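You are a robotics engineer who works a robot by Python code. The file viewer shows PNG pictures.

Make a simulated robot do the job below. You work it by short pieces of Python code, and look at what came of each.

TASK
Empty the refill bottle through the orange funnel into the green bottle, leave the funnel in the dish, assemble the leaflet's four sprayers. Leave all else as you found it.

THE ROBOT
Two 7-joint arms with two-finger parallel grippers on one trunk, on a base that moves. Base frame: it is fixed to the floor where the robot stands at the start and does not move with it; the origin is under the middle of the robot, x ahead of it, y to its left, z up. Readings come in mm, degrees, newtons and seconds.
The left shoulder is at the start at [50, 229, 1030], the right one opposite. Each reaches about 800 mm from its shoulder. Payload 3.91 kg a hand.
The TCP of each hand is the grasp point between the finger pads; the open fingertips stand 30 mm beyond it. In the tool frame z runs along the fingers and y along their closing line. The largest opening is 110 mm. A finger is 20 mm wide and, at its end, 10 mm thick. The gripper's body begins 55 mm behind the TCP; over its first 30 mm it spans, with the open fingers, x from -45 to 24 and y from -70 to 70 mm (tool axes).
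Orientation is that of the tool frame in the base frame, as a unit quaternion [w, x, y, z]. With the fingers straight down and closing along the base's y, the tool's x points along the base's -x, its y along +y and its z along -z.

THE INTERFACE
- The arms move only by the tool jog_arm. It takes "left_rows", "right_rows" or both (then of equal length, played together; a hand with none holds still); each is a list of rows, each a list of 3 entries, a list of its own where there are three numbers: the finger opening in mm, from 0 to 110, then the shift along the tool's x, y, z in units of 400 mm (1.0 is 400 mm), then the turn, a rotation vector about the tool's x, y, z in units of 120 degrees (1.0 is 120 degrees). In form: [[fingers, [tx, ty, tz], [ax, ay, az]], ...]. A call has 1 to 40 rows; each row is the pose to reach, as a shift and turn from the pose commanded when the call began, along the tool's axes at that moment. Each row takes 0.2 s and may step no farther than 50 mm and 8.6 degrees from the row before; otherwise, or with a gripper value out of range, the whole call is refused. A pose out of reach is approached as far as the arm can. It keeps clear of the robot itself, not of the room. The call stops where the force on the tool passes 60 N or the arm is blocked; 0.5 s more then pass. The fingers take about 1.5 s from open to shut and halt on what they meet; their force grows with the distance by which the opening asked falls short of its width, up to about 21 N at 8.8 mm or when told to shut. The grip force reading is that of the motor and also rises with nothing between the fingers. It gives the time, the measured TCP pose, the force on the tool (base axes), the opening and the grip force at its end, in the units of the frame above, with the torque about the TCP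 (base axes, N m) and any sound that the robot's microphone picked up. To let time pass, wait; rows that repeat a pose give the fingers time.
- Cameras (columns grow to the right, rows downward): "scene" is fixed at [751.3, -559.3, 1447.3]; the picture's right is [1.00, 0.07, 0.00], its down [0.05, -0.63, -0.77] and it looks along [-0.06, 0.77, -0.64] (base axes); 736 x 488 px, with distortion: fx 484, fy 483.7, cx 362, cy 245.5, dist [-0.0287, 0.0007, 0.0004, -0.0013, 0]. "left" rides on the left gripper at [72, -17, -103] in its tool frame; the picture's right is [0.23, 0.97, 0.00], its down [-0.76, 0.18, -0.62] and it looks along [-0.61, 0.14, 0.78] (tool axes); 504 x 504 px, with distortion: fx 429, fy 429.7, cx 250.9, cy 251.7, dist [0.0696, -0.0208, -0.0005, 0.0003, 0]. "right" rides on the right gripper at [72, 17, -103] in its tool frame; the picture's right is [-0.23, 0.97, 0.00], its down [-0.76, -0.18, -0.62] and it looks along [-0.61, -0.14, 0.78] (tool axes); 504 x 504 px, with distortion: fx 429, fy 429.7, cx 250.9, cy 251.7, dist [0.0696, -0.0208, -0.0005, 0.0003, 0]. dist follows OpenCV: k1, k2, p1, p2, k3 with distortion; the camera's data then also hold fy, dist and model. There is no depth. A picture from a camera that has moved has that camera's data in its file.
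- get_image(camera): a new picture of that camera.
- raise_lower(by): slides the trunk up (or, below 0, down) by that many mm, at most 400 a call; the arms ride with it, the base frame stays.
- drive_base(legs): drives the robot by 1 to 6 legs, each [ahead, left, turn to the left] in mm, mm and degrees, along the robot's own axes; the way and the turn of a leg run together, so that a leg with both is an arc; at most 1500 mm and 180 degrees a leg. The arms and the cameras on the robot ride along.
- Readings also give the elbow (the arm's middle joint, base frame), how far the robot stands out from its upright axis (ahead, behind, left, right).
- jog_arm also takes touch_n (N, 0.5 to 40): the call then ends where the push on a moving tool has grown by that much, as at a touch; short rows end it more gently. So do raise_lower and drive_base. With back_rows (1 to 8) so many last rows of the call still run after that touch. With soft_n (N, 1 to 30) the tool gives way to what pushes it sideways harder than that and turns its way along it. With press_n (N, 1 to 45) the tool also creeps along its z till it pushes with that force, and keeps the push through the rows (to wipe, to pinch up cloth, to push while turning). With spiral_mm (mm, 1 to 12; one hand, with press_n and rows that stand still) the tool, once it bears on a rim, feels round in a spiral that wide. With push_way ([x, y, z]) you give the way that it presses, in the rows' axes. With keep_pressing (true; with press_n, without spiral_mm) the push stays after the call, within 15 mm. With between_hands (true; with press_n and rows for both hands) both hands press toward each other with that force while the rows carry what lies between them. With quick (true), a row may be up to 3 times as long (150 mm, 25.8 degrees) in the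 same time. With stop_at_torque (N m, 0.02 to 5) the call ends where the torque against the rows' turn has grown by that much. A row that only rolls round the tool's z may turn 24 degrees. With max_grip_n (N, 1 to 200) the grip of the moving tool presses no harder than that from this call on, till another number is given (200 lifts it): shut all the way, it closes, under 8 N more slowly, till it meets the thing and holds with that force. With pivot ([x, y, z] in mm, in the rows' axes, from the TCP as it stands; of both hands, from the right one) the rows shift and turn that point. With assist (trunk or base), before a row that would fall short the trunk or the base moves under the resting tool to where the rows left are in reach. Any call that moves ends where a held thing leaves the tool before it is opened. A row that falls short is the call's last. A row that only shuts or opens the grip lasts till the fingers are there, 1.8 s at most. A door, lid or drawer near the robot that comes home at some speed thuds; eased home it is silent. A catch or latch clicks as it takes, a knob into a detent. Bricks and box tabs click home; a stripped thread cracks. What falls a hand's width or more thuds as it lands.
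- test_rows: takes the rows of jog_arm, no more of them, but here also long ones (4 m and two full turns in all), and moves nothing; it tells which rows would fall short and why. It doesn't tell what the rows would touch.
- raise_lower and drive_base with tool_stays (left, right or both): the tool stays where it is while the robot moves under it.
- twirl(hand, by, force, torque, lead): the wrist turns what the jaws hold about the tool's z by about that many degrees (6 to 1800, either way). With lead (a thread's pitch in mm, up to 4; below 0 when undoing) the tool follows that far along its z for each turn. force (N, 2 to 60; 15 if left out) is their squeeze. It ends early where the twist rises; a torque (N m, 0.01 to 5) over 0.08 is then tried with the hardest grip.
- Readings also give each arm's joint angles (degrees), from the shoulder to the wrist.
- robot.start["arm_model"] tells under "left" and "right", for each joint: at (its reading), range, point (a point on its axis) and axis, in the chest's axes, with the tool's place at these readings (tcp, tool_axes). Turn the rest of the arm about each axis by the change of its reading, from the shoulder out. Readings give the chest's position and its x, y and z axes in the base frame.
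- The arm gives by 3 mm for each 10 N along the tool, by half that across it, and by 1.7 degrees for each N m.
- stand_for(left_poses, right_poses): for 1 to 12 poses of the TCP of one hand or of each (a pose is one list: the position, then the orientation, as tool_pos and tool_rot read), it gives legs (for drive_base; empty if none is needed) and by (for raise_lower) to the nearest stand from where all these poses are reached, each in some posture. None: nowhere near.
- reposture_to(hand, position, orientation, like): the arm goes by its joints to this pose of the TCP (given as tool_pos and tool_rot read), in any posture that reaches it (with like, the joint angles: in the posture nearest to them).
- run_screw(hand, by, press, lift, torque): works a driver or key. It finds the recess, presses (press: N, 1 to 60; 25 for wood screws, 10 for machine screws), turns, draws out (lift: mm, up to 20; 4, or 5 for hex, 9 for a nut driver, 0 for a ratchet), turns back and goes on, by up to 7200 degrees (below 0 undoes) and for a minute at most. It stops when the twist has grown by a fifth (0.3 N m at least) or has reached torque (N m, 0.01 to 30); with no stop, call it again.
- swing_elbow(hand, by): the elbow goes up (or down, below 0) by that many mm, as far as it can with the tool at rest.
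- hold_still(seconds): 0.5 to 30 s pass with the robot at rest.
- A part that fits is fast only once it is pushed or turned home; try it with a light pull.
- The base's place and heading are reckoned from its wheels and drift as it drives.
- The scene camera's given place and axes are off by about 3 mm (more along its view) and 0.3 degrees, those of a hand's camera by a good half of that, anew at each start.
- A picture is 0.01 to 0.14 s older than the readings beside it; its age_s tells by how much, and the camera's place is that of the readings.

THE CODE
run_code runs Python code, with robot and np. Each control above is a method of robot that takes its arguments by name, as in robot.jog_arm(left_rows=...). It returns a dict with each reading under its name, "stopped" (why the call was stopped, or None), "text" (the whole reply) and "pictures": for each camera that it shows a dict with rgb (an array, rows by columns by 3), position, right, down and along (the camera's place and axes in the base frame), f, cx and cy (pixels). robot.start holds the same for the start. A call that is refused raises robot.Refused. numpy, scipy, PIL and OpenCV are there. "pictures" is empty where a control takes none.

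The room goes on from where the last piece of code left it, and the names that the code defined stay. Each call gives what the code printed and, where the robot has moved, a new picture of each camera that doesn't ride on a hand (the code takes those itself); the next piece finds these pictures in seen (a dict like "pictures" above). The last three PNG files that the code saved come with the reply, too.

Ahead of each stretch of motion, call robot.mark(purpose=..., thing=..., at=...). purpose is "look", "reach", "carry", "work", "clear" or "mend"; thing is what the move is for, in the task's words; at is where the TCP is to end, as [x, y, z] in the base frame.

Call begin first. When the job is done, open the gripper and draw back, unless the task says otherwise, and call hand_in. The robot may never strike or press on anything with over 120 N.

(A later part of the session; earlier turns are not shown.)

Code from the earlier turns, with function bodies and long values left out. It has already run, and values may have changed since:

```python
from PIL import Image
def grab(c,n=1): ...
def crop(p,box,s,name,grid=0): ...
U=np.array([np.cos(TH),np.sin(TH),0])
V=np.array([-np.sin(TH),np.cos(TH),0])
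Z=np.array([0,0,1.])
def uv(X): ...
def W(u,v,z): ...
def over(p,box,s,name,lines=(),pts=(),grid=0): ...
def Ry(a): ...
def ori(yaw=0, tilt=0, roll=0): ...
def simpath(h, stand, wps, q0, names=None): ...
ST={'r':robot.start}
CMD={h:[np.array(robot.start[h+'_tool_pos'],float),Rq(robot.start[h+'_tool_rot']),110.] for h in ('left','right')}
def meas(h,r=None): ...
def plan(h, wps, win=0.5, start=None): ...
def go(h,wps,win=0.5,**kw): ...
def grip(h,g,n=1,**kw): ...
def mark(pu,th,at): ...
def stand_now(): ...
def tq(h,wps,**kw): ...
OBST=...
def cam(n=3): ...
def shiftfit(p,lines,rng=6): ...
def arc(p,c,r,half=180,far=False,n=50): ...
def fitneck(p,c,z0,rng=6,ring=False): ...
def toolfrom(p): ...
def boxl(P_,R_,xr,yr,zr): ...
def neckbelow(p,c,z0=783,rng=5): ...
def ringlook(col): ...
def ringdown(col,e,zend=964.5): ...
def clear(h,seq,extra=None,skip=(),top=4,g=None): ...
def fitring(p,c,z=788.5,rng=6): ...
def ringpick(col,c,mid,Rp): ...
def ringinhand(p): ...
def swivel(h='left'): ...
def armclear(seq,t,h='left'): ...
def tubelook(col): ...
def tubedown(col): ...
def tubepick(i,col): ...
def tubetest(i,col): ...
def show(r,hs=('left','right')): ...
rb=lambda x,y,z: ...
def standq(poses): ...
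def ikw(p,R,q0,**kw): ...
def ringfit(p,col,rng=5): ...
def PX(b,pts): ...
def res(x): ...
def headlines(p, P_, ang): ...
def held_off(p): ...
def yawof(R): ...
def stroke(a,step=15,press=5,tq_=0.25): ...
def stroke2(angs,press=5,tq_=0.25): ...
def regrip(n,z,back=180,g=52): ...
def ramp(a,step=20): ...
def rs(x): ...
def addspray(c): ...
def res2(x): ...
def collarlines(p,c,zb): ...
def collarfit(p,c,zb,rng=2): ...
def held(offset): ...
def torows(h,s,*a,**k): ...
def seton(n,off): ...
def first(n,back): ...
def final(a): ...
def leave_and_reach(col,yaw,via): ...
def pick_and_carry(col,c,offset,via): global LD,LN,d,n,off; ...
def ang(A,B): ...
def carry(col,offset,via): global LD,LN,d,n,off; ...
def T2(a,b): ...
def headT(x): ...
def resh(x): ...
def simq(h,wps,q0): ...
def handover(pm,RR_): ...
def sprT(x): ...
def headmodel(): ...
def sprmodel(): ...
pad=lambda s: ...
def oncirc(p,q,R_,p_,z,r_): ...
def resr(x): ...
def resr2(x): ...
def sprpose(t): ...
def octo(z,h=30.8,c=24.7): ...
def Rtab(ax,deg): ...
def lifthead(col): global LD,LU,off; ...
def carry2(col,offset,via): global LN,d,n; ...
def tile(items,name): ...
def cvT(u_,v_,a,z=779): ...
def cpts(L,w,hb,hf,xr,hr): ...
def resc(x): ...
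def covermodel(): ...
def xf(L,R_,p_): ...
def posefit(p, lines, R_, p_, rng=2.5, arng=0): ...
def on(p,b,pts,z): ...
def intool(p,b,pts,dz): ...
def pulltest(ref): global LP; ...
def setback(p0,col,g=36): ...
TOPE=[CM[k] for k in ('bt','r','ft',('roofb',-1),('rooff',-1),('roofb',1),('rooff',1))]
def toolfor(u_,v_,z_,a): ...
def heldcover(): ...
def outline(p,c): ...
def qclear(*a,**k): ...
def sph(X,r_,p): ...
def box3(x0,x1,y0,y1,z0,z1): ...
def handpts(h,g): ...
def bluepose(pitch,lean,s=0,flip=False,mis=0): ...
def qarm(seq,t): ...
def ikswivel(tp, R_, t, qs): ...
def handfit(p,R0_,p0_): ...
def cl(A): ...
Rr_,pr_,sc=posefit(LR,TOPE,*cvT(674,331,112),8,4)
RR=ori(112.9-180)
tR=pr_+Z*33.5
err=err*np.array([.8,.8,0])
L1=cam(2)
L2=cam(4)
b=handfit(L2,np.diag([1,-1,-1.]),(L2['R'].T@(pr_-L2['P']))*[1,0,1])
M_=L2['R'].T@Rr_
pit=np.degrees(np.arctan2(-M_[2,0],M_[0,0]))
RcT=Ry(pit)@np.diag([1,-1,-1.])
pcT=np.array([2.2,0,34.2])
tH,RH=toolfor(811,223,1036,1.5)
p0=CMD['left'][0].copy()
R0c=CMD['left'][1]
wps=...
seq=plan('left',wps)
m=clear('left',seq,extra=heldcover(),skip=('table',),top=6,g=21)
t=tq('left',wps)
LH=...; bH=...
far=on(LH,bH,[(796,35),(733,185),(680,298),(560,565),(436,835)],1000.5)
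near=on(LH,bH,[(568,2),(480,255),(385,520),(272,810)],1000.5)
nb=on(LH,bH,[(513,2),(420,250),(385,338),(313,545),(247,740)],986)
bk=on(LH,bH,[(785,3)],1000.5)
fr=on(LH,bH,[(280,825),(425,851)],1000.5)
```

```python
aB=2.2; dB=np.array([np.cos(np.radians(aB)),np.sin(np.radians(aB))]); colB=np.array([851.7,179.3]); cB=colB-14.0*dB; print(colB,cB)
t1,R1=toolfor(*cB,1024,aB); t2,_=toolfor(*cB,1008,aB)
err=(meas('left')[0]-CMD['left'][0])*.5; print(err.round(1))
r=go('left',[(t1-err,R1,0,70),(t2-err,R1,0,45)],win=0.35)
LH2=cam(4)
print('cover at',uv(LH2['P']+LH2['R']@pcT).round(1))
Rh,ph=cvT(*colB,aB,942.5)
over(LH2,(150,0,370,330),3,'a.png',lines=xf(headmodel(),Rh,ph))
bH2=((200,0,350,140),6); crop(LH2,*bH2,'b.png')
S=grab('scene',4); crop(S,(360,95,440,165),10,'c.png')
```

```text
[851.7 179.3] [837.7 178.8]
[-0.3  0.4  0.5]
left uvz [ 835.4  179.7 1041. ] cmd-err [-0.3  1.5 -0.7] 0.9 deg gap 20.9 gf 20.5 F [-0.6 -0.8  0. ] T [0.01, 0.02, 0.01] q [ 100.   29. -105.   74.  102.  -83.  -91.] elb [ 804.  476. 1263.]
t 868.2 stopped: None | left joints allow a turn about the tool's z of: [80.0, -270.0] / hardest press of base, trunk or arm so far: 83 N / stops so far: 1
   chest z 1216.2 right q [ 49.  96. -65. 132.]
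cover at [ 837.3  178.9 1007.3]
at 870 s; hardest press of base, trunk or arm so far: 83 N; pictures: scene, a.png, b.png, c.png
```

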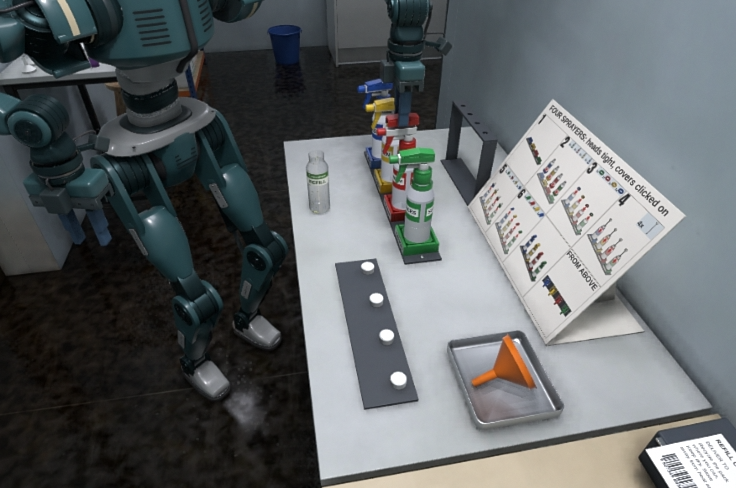

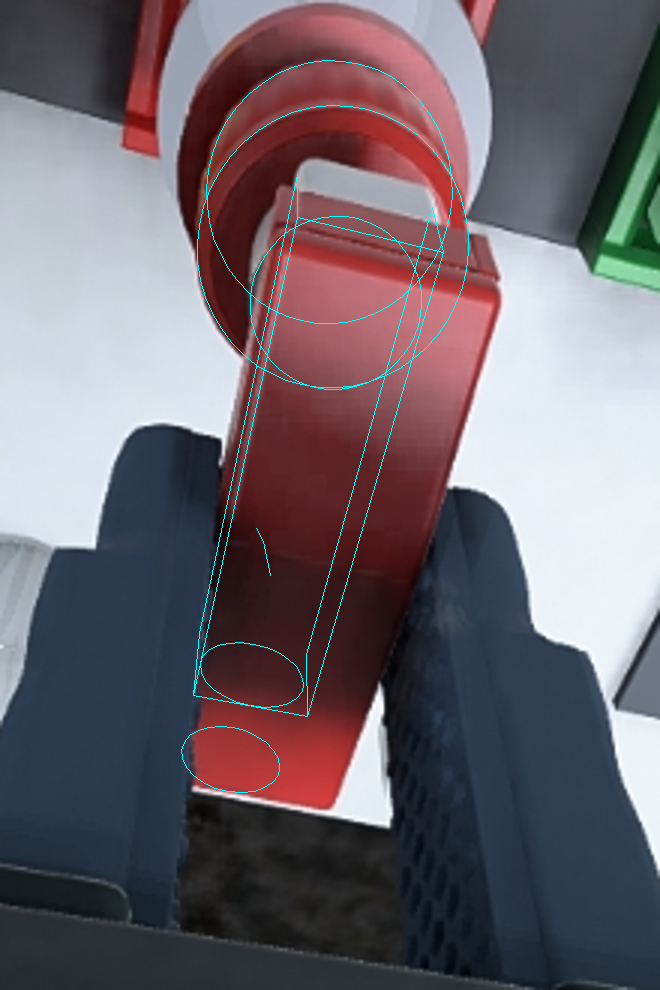

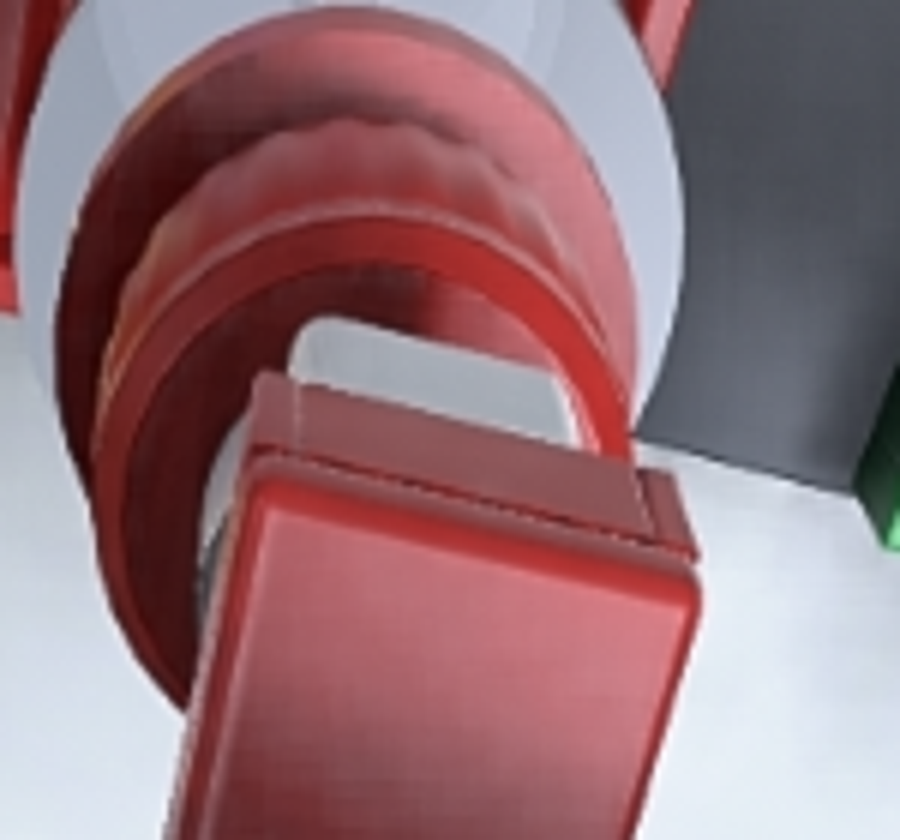

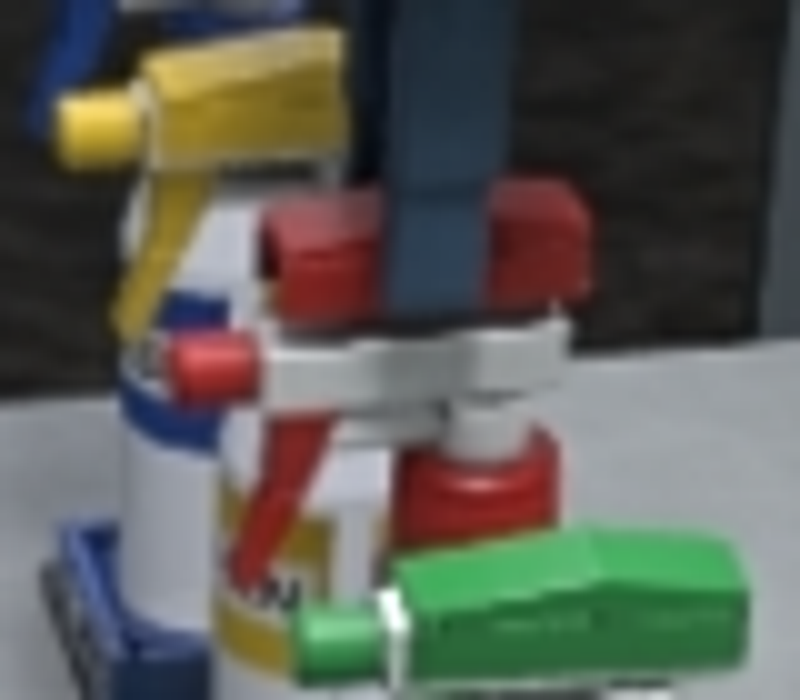

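```python
print('body back bottom',cl(on(LH2,bH2,[(330,316),(548,370)],986)))
print('body left bottom',cl(on(LH2,bH2,[(293,345),(287,372)],986)))
print('body right vertical edge',cl(on(LH2,bH2,[(558,377)],986.5)),cl(on(LH2,bH2,[(588,445)],1000)))
print('cover back bottom',cl(on(LH2,bH2,[(255,371),(295,380),(636,466),(673,474)],1007.3)))
print('cover yaw',np.degrees(np.arctan2((LH2['R']@RcT)[:,0]@V,(LH2['R']@RcT)[:,0]@U)), 'up', ((LH2['R']@RcT)[:,2]@np.array([U,V,Z]).T*57.3).round(2))
```

```text
body back bottom [[16.25, 6.51], [16.26, -6.25]]
body left bottom [[14.31, 8.2], [12.85, 8.22]]
body right vertical edge [[16.16, -6.84]] [[16.77, -7.22]]
cover back bottom [[18.45, 11.06], [18.49, 9.05], [18.36, -8.6], [18.4, -10.54]]
cover yaw 2.155249421094154 up [ 0.7  0.5 57.3]
at 870 s; hardest press of base, trunk or arm so far: 83 N; pictures: none, as the robot has not moved
```

```python
lat=-dB[1]*U+dB[0]*V; fwd=dB[0]*U+dB[1]*V
p0=CMD['left'][0].copy(); c_=p0+0.1*lat+0.7*fwd
mark('work','red cover',c_-Z*18)
r=go('left',[(c_-Z*2.5,None,0,14),(c_-Z*28,None,0,14)],win=0.1,touch_n=12)
print('heard',r.get('heard'))
LH3=cam(4); print('cover at',uv(LH3['P']+LH3['R']@pcT).round(1))
crop(LH3,(150,0,370,330),3,'a.png'); S=grab('scene',4); crop(S,(360,95,440,165),10,'c.png')
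```

```text
left uvz [ 835.8  180.1 1024.4] cmd-err [-0.6  1.8 10.7] 0.5 deg gap 20.9 gf 21.0 F [-1.   0.8  2.3] T [0.17, 0.05, 0.02] q [  98.   29. -105.   74.  100.  -82.  -90.] elb [ 806.  479. 1252.]
t 873.1 stopped: stopped in row 11 (left hand): the force on the tool changed by as much as was asked; the commanded pose now lies on the row's line, as far along as the tool got | left joints allow a turn about the tool's z of: [80.0, -270.0] / heard: snap / hardest press of base, trunk or arm so far: 83 N / stops so far: 1 / stopped in row 11 (left hand): the force on the tool changed by as much as was asked; the commanded pose now lies on the row's line, as far along as the tool got
   chest z 1216.1 right q [ 49.  96. -65. 132.]
heard snap
cover at [837.8 179.5 989.8]
at 875 s; hardest press of base, trunk or arm so far: 83 N; pictures: scene, a.png, c.png
```

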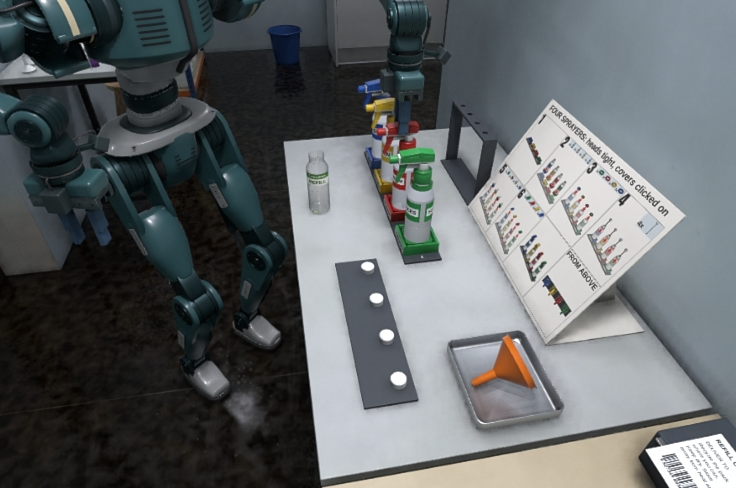

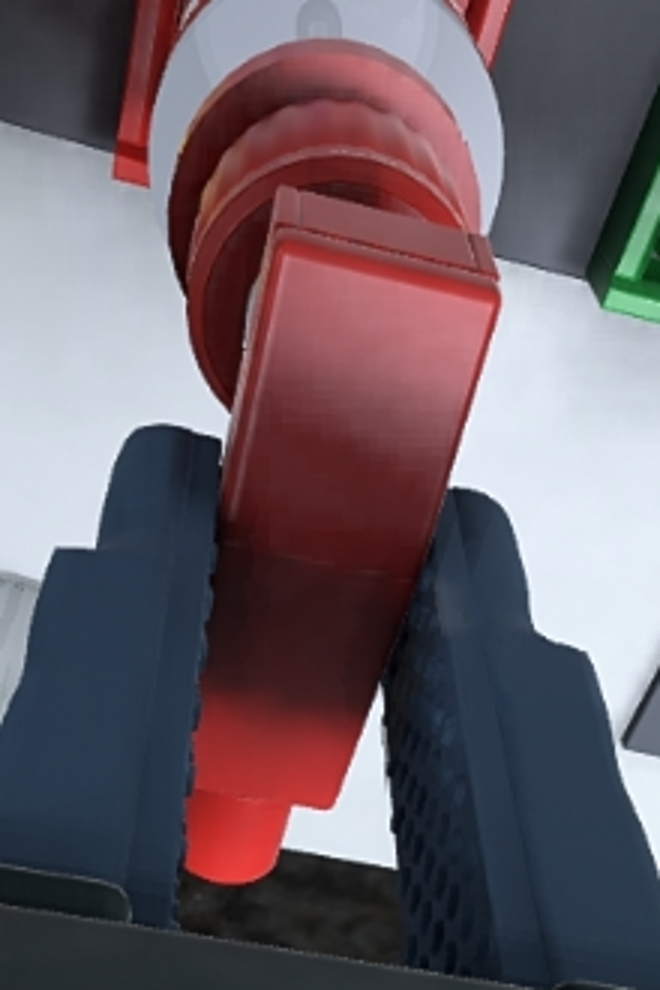

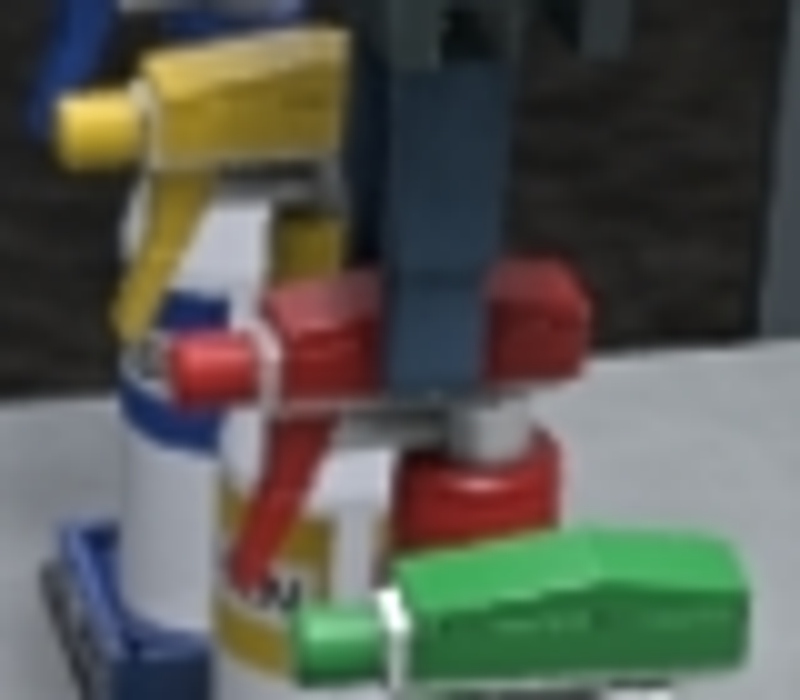

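```python
p0=pulltest(LH3)
```

```text
left uvz [ 836.   178.4 1028.9] cmd-err [ 0.2 -1.8 -1.5] 0.3 deg gap 20.9 gf 21.0 F [ 0.7  0.3 -0.6] T [0.1, -0.05, 0.02] q [  99.   29. -104.   74.  101.  -82.  -90.] elb [ 807.  476. 1256.]
t 878.6 stopped: None | left joints allow a turn about the tool's z of: [80.0, -270.0] / hardest press of base, trunk or arm so far: 83 N / stops so far: 1
   chest z 1216.2 right q [ 49.  96. -65. 132.]
rose [ 0.1 -0.2  5.5]
at 879 s; hardest press of base, trunk or arm so far: 83 N; pictures: scene, a.png
```

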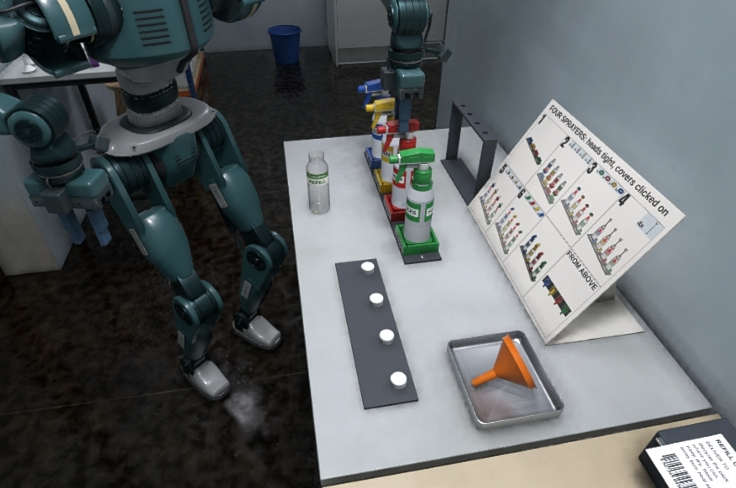

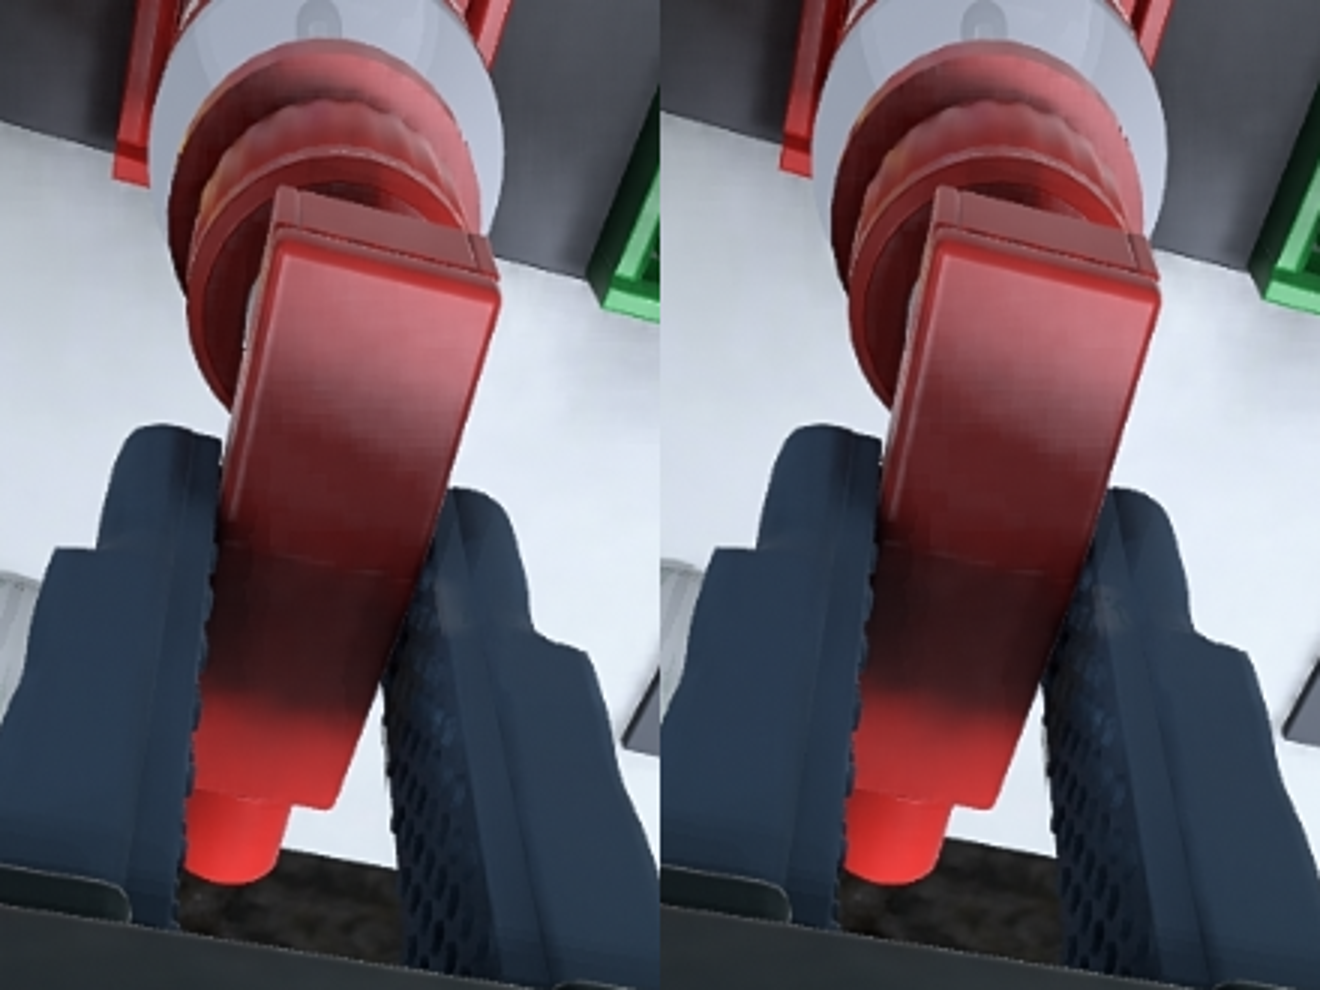

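```python
setback(p0,'red')
OBST['redH']=('b',784,871,166,191,1011)
p0=CMD['left'][0].copy(); R0c=CMD['left'][1]
pe=W(630,370,1100)
wps=[(p0+Z*62,R0c,36,120),(W(770,240,1105),ori(-145),60,150,42),(pe,ori(-60),60,150,42)]
seq=plan('left',wps); m=clear('left',seq[4:],top=4); armclear(seq,70); t=tq('left',wps); print(t)
simpath('left',stand_now(),[(w[0],w[1]) for w in wps],ST['r']['left_joint angles'])
if m>=20 and 'every row' in t[1]:
    mark('clear','red cover',pe); r=go('left',wps)
    LF=cam(4); crop(LF,(0,0,504,330),2,'a.png')
    S=grab('scene',5); crop(S,(290,60,470,280),5,'b.png'); crop(S,(320,240,600,450),4,'c.png')
```

```text
left uvz [ 834.7  178.7 1023.5] cmd-err [-1.1 -1.5 -1.7] 0.3 deg gap 35.6 gf 0.1 F [ 0.1 -0.3 -0.4] T [0.02, -0.01, -0.04] q [  98.   29. -104.   74.  100.  -82.  -90.] elb [ 806.  477. 1251.]
t 883.8 stopped: None | left joints allow a turn about the tool's z of: [80.0, -270.0] / hardest press of base, trunk or arm so far: 83 N / stops so far: 1
   chest z 1216.2 right q [ 49.  96. -65. 132.]
clear [('redH', (51, 0, [5.0, 36.0, 25.0])), ('yellowH', (66, 2, [5.0, -36.0, 25.0])), ('redN', (90, 0, [5.0, 36.0, 25.0])), ('greenH', (99, 0, [-5.0, 36.0, 25.0]))]
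arm clear at swivel 70 (173, 'redH', 0, 36, array([ 801.,  475., 1276.]))
(20, 'every row is in reach')
  0 err 0 worst 0 [102.  30. -99.  74. 102. -90. -91.] elb [ 804.  480. 1273.] wr [ 837.  181. 1277.]
  1 err 0 worst 0 [ 109.   40. -101.   99.  104.  -89.  -43.] elb [ 811.  538. 1294.] wr [ 770.  240. 1295.]
  2 err 0 worst 0 [116.  53. -98. 140. 110. -86.  70.] elb [ 808.  612. 1303.] wr [ 630.  370. 1290.]
left uvz [ 629.6  370.  1098.2] cmd-err [-0.4  0.  -1.8] 0.2 deg gap 60.0 gf 0.0 F [-0.   1.   0.2] T [-0.01, -0.02, -0.01] q [ 125.   51. -108.  140.  112.  -80.   68.] elb [ 798.  618. 1334.]
t 888.5 stopped: None | left joints allow a turn about the tool's z of: [240.0, -120.0] / hardest press of base, trunk or arm so far: 83 N / stops so far: 1
   chest z 1216.7 right q [ 49.  96. -65. 132.]
at 890 s; hardest press of base, trunk or arm so far: 83 N; pictures: scene, a.png, b.png, c.png
```

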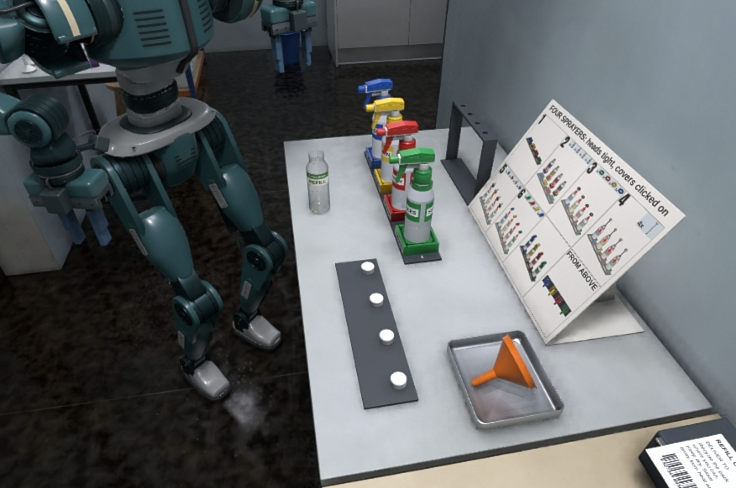

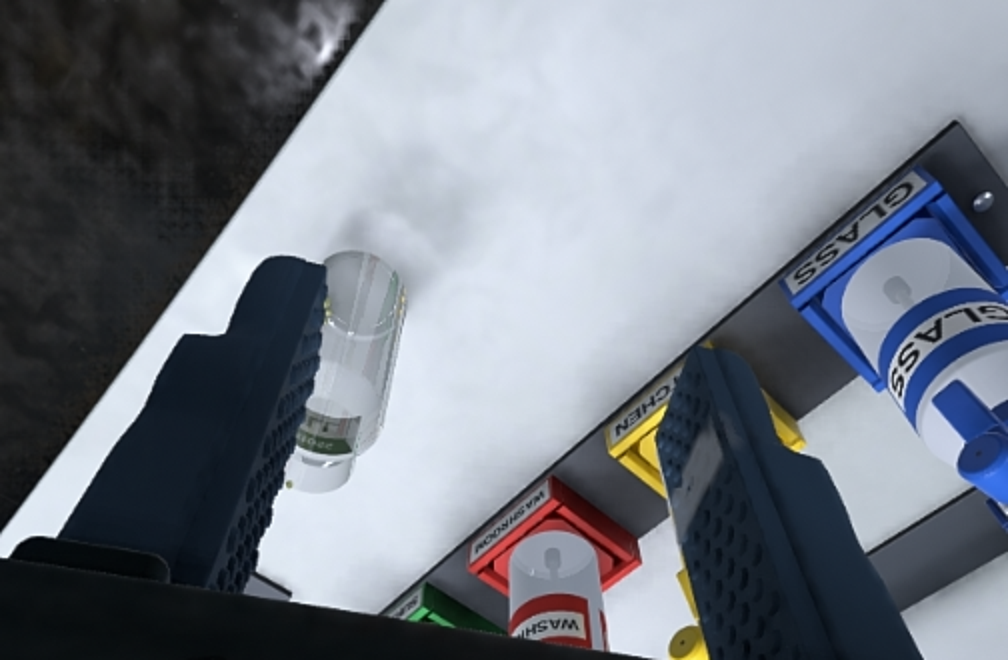

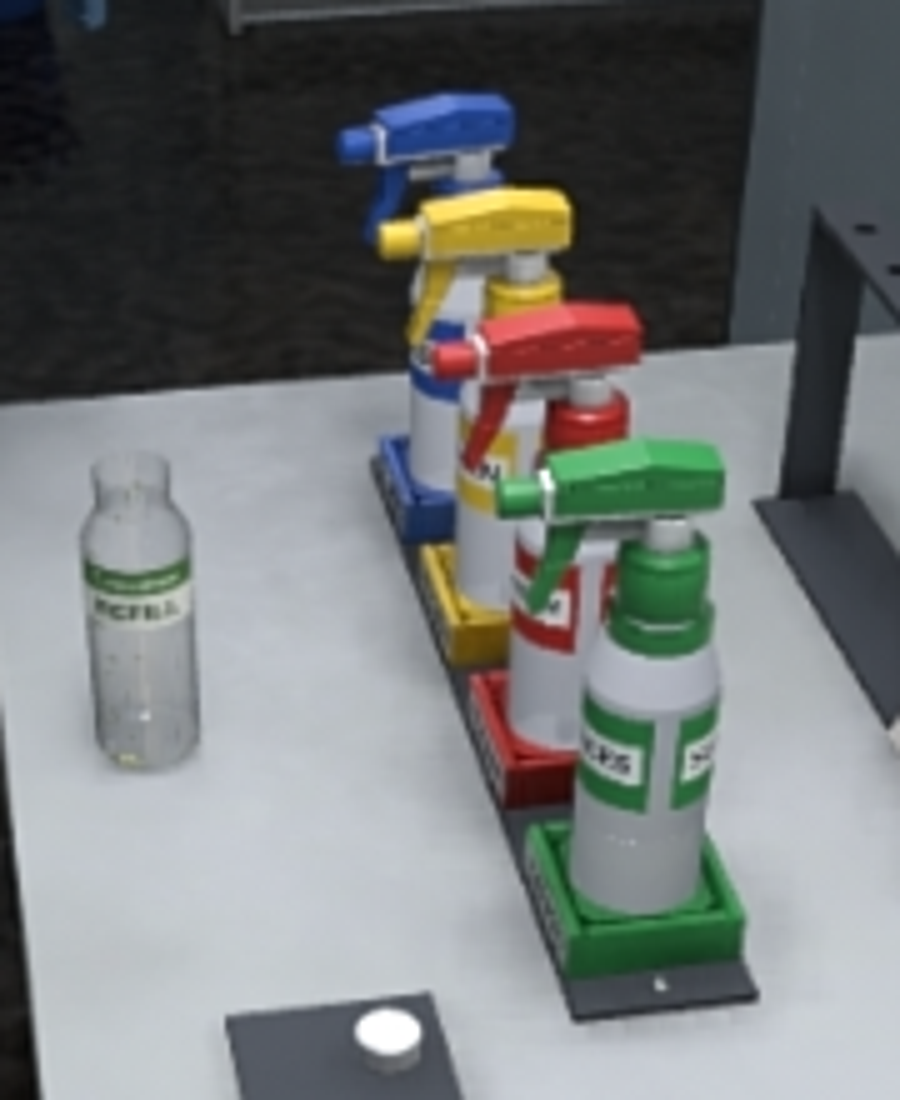

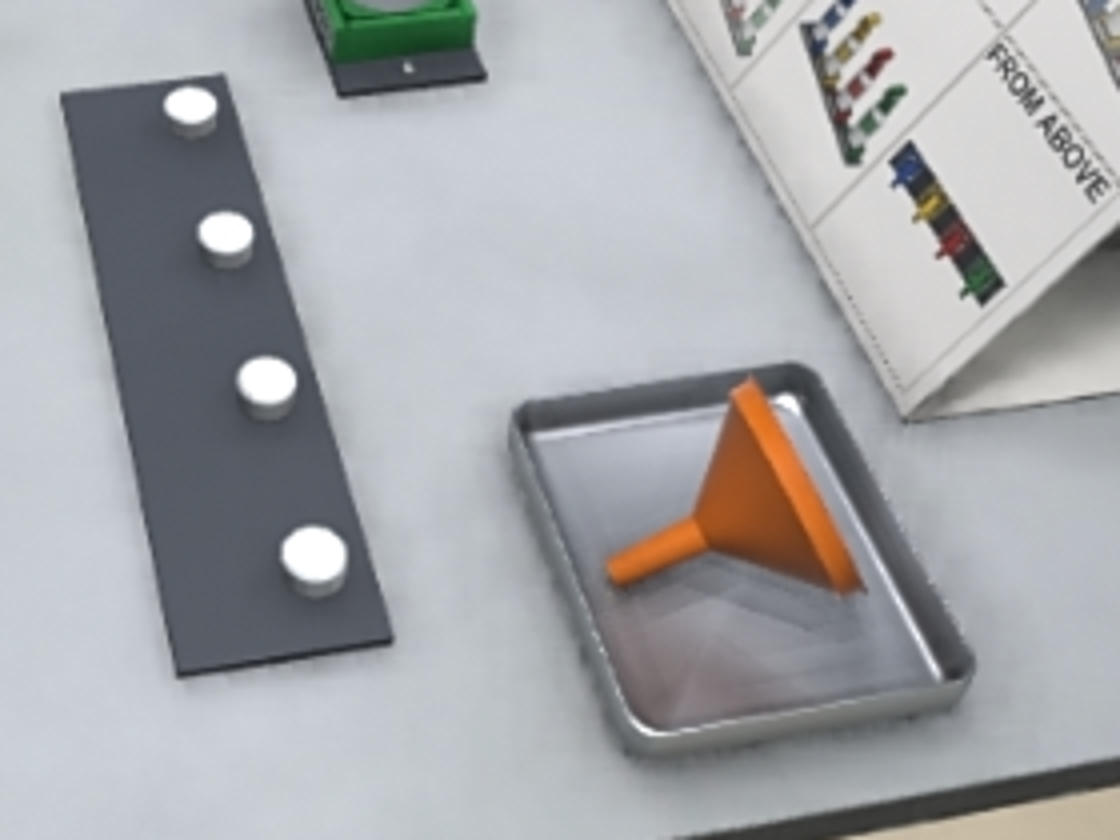

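```python
S0=robot.start['pictures']['scene']
Image.fromarray(np.vstack([S0['rgb'][40:488,260:736],S['rgb'][40:488,260:736]])).resize((714,1344),Image.BICUBIC).save('a.png')
Image.fromarray(np.hstack([S0['rgb'][135:230,290:350],S['rgb'][135:230,290:350]])).resize((1080,855),Image.BICUBIC).save('b.png')
bl=(S0['rgb'].astype(float)+S['rgb'])/2
Image.fromarray(bl.astype(np.uint8)).resize((1472,976),Image.BICUBIC).save('c.png')
```

```text
at 890 s; hardest press of base, trunk or arm so far: 83 N; pictures: a.png, b.png, c.png
```

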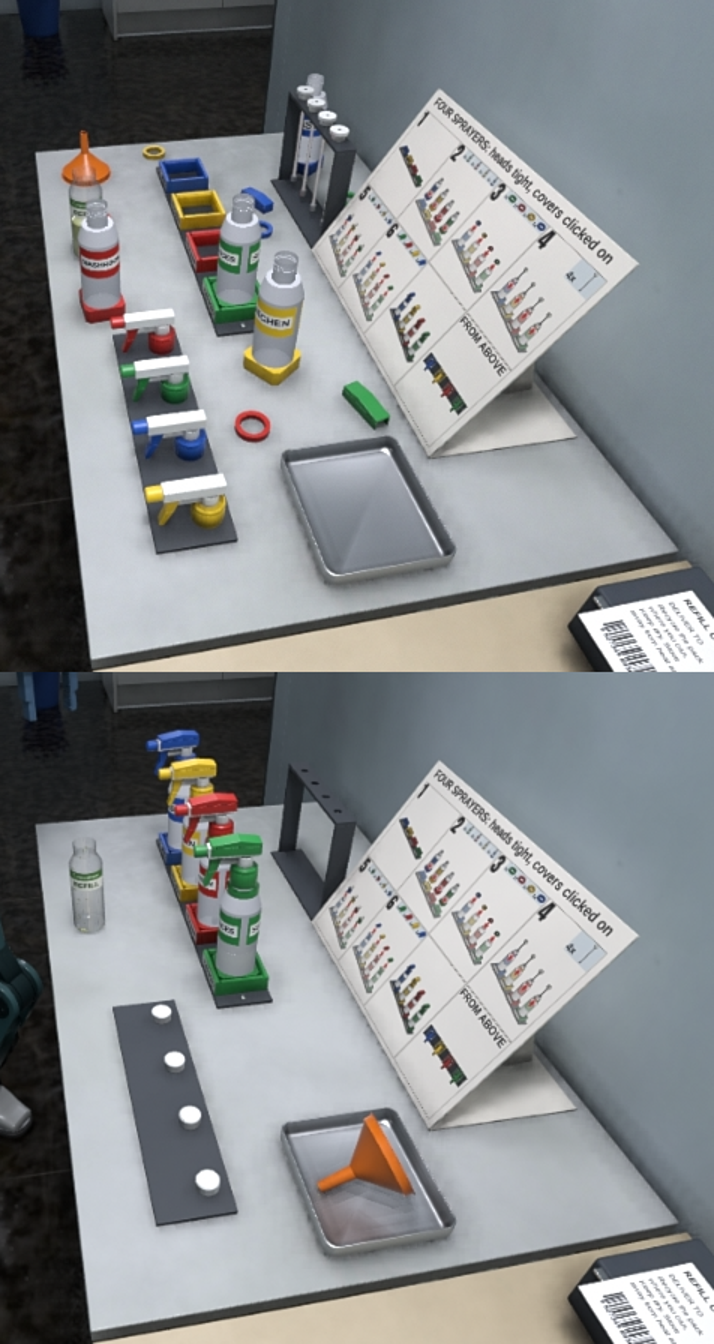

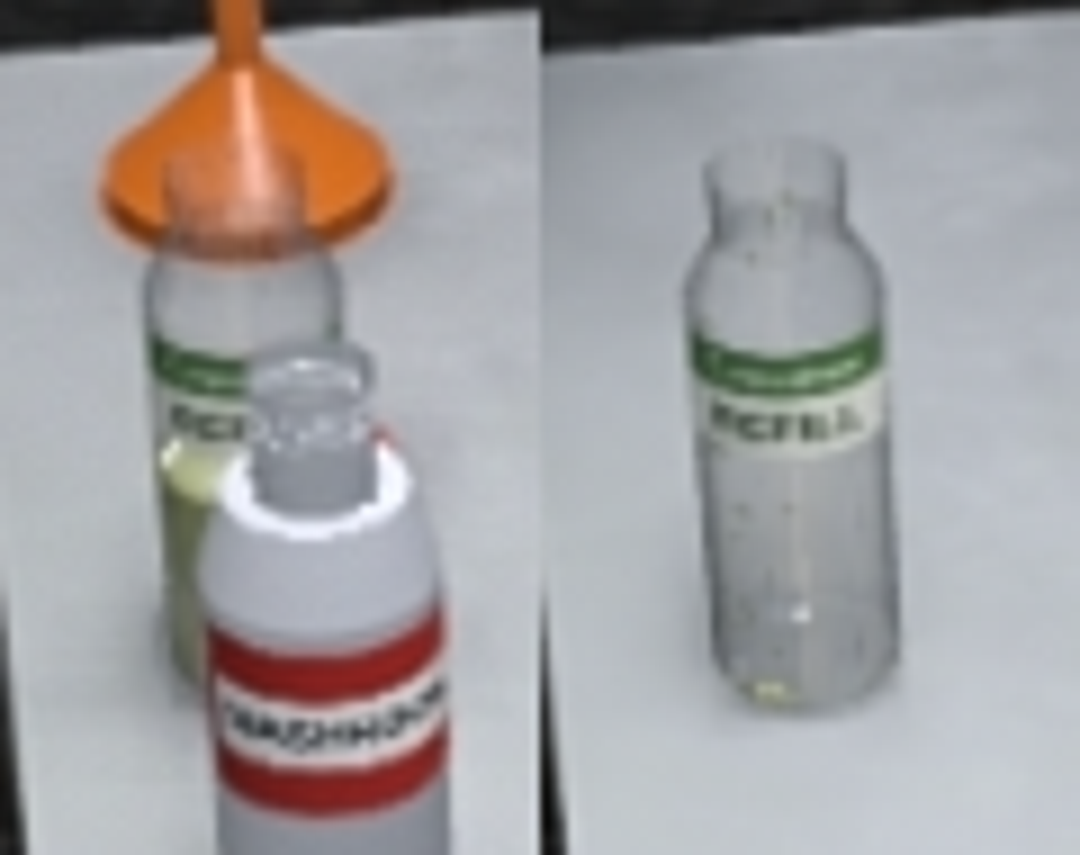

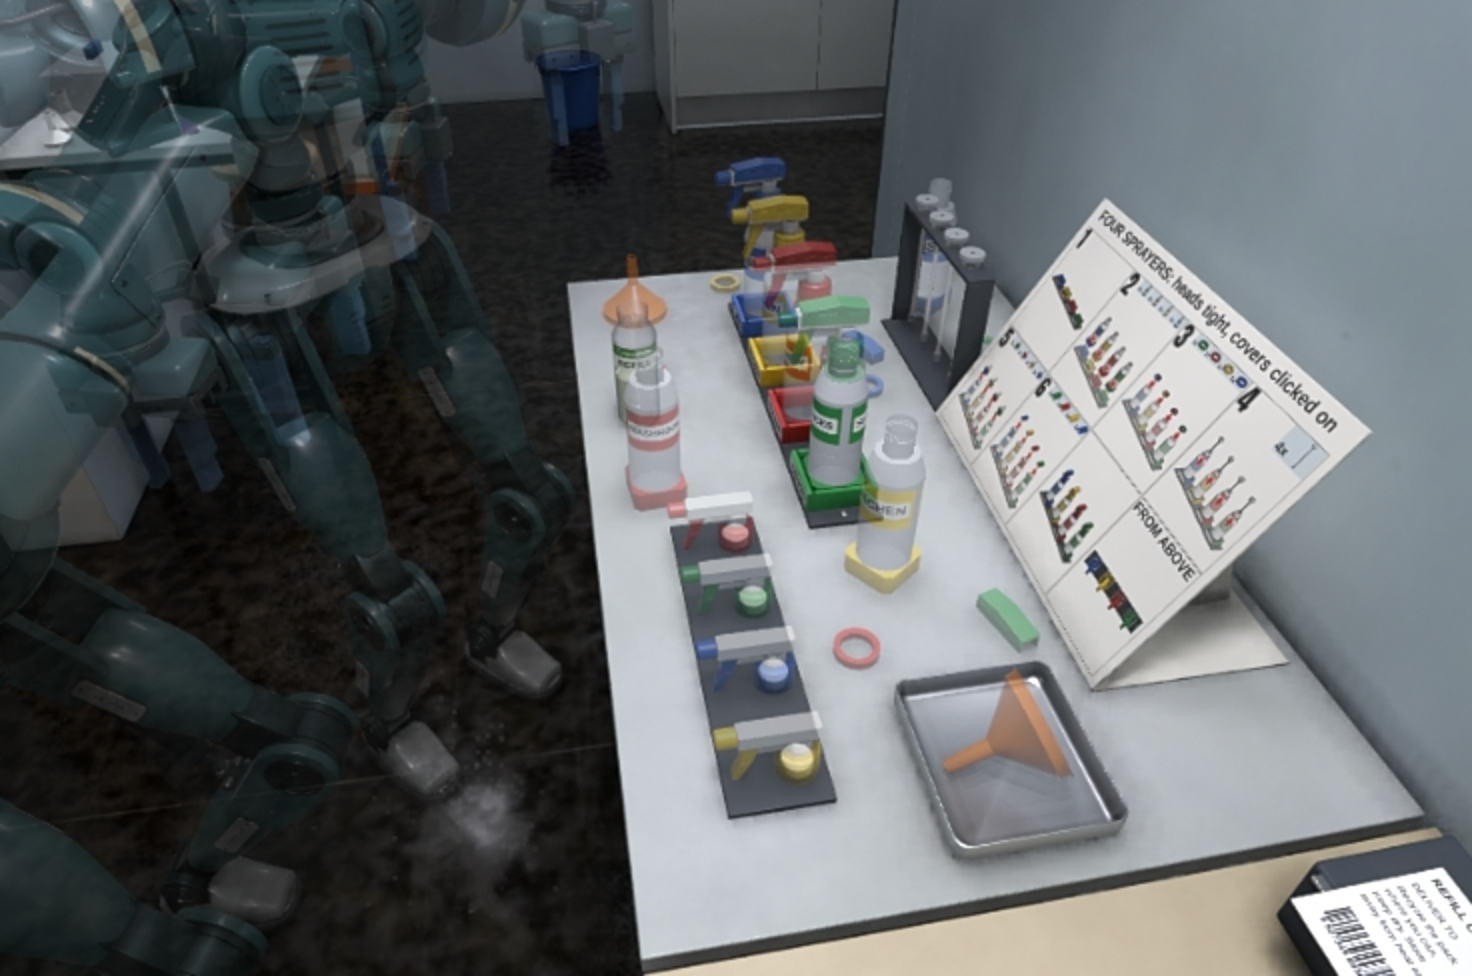

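Request:
hand_in()

```text
Handed in.
```

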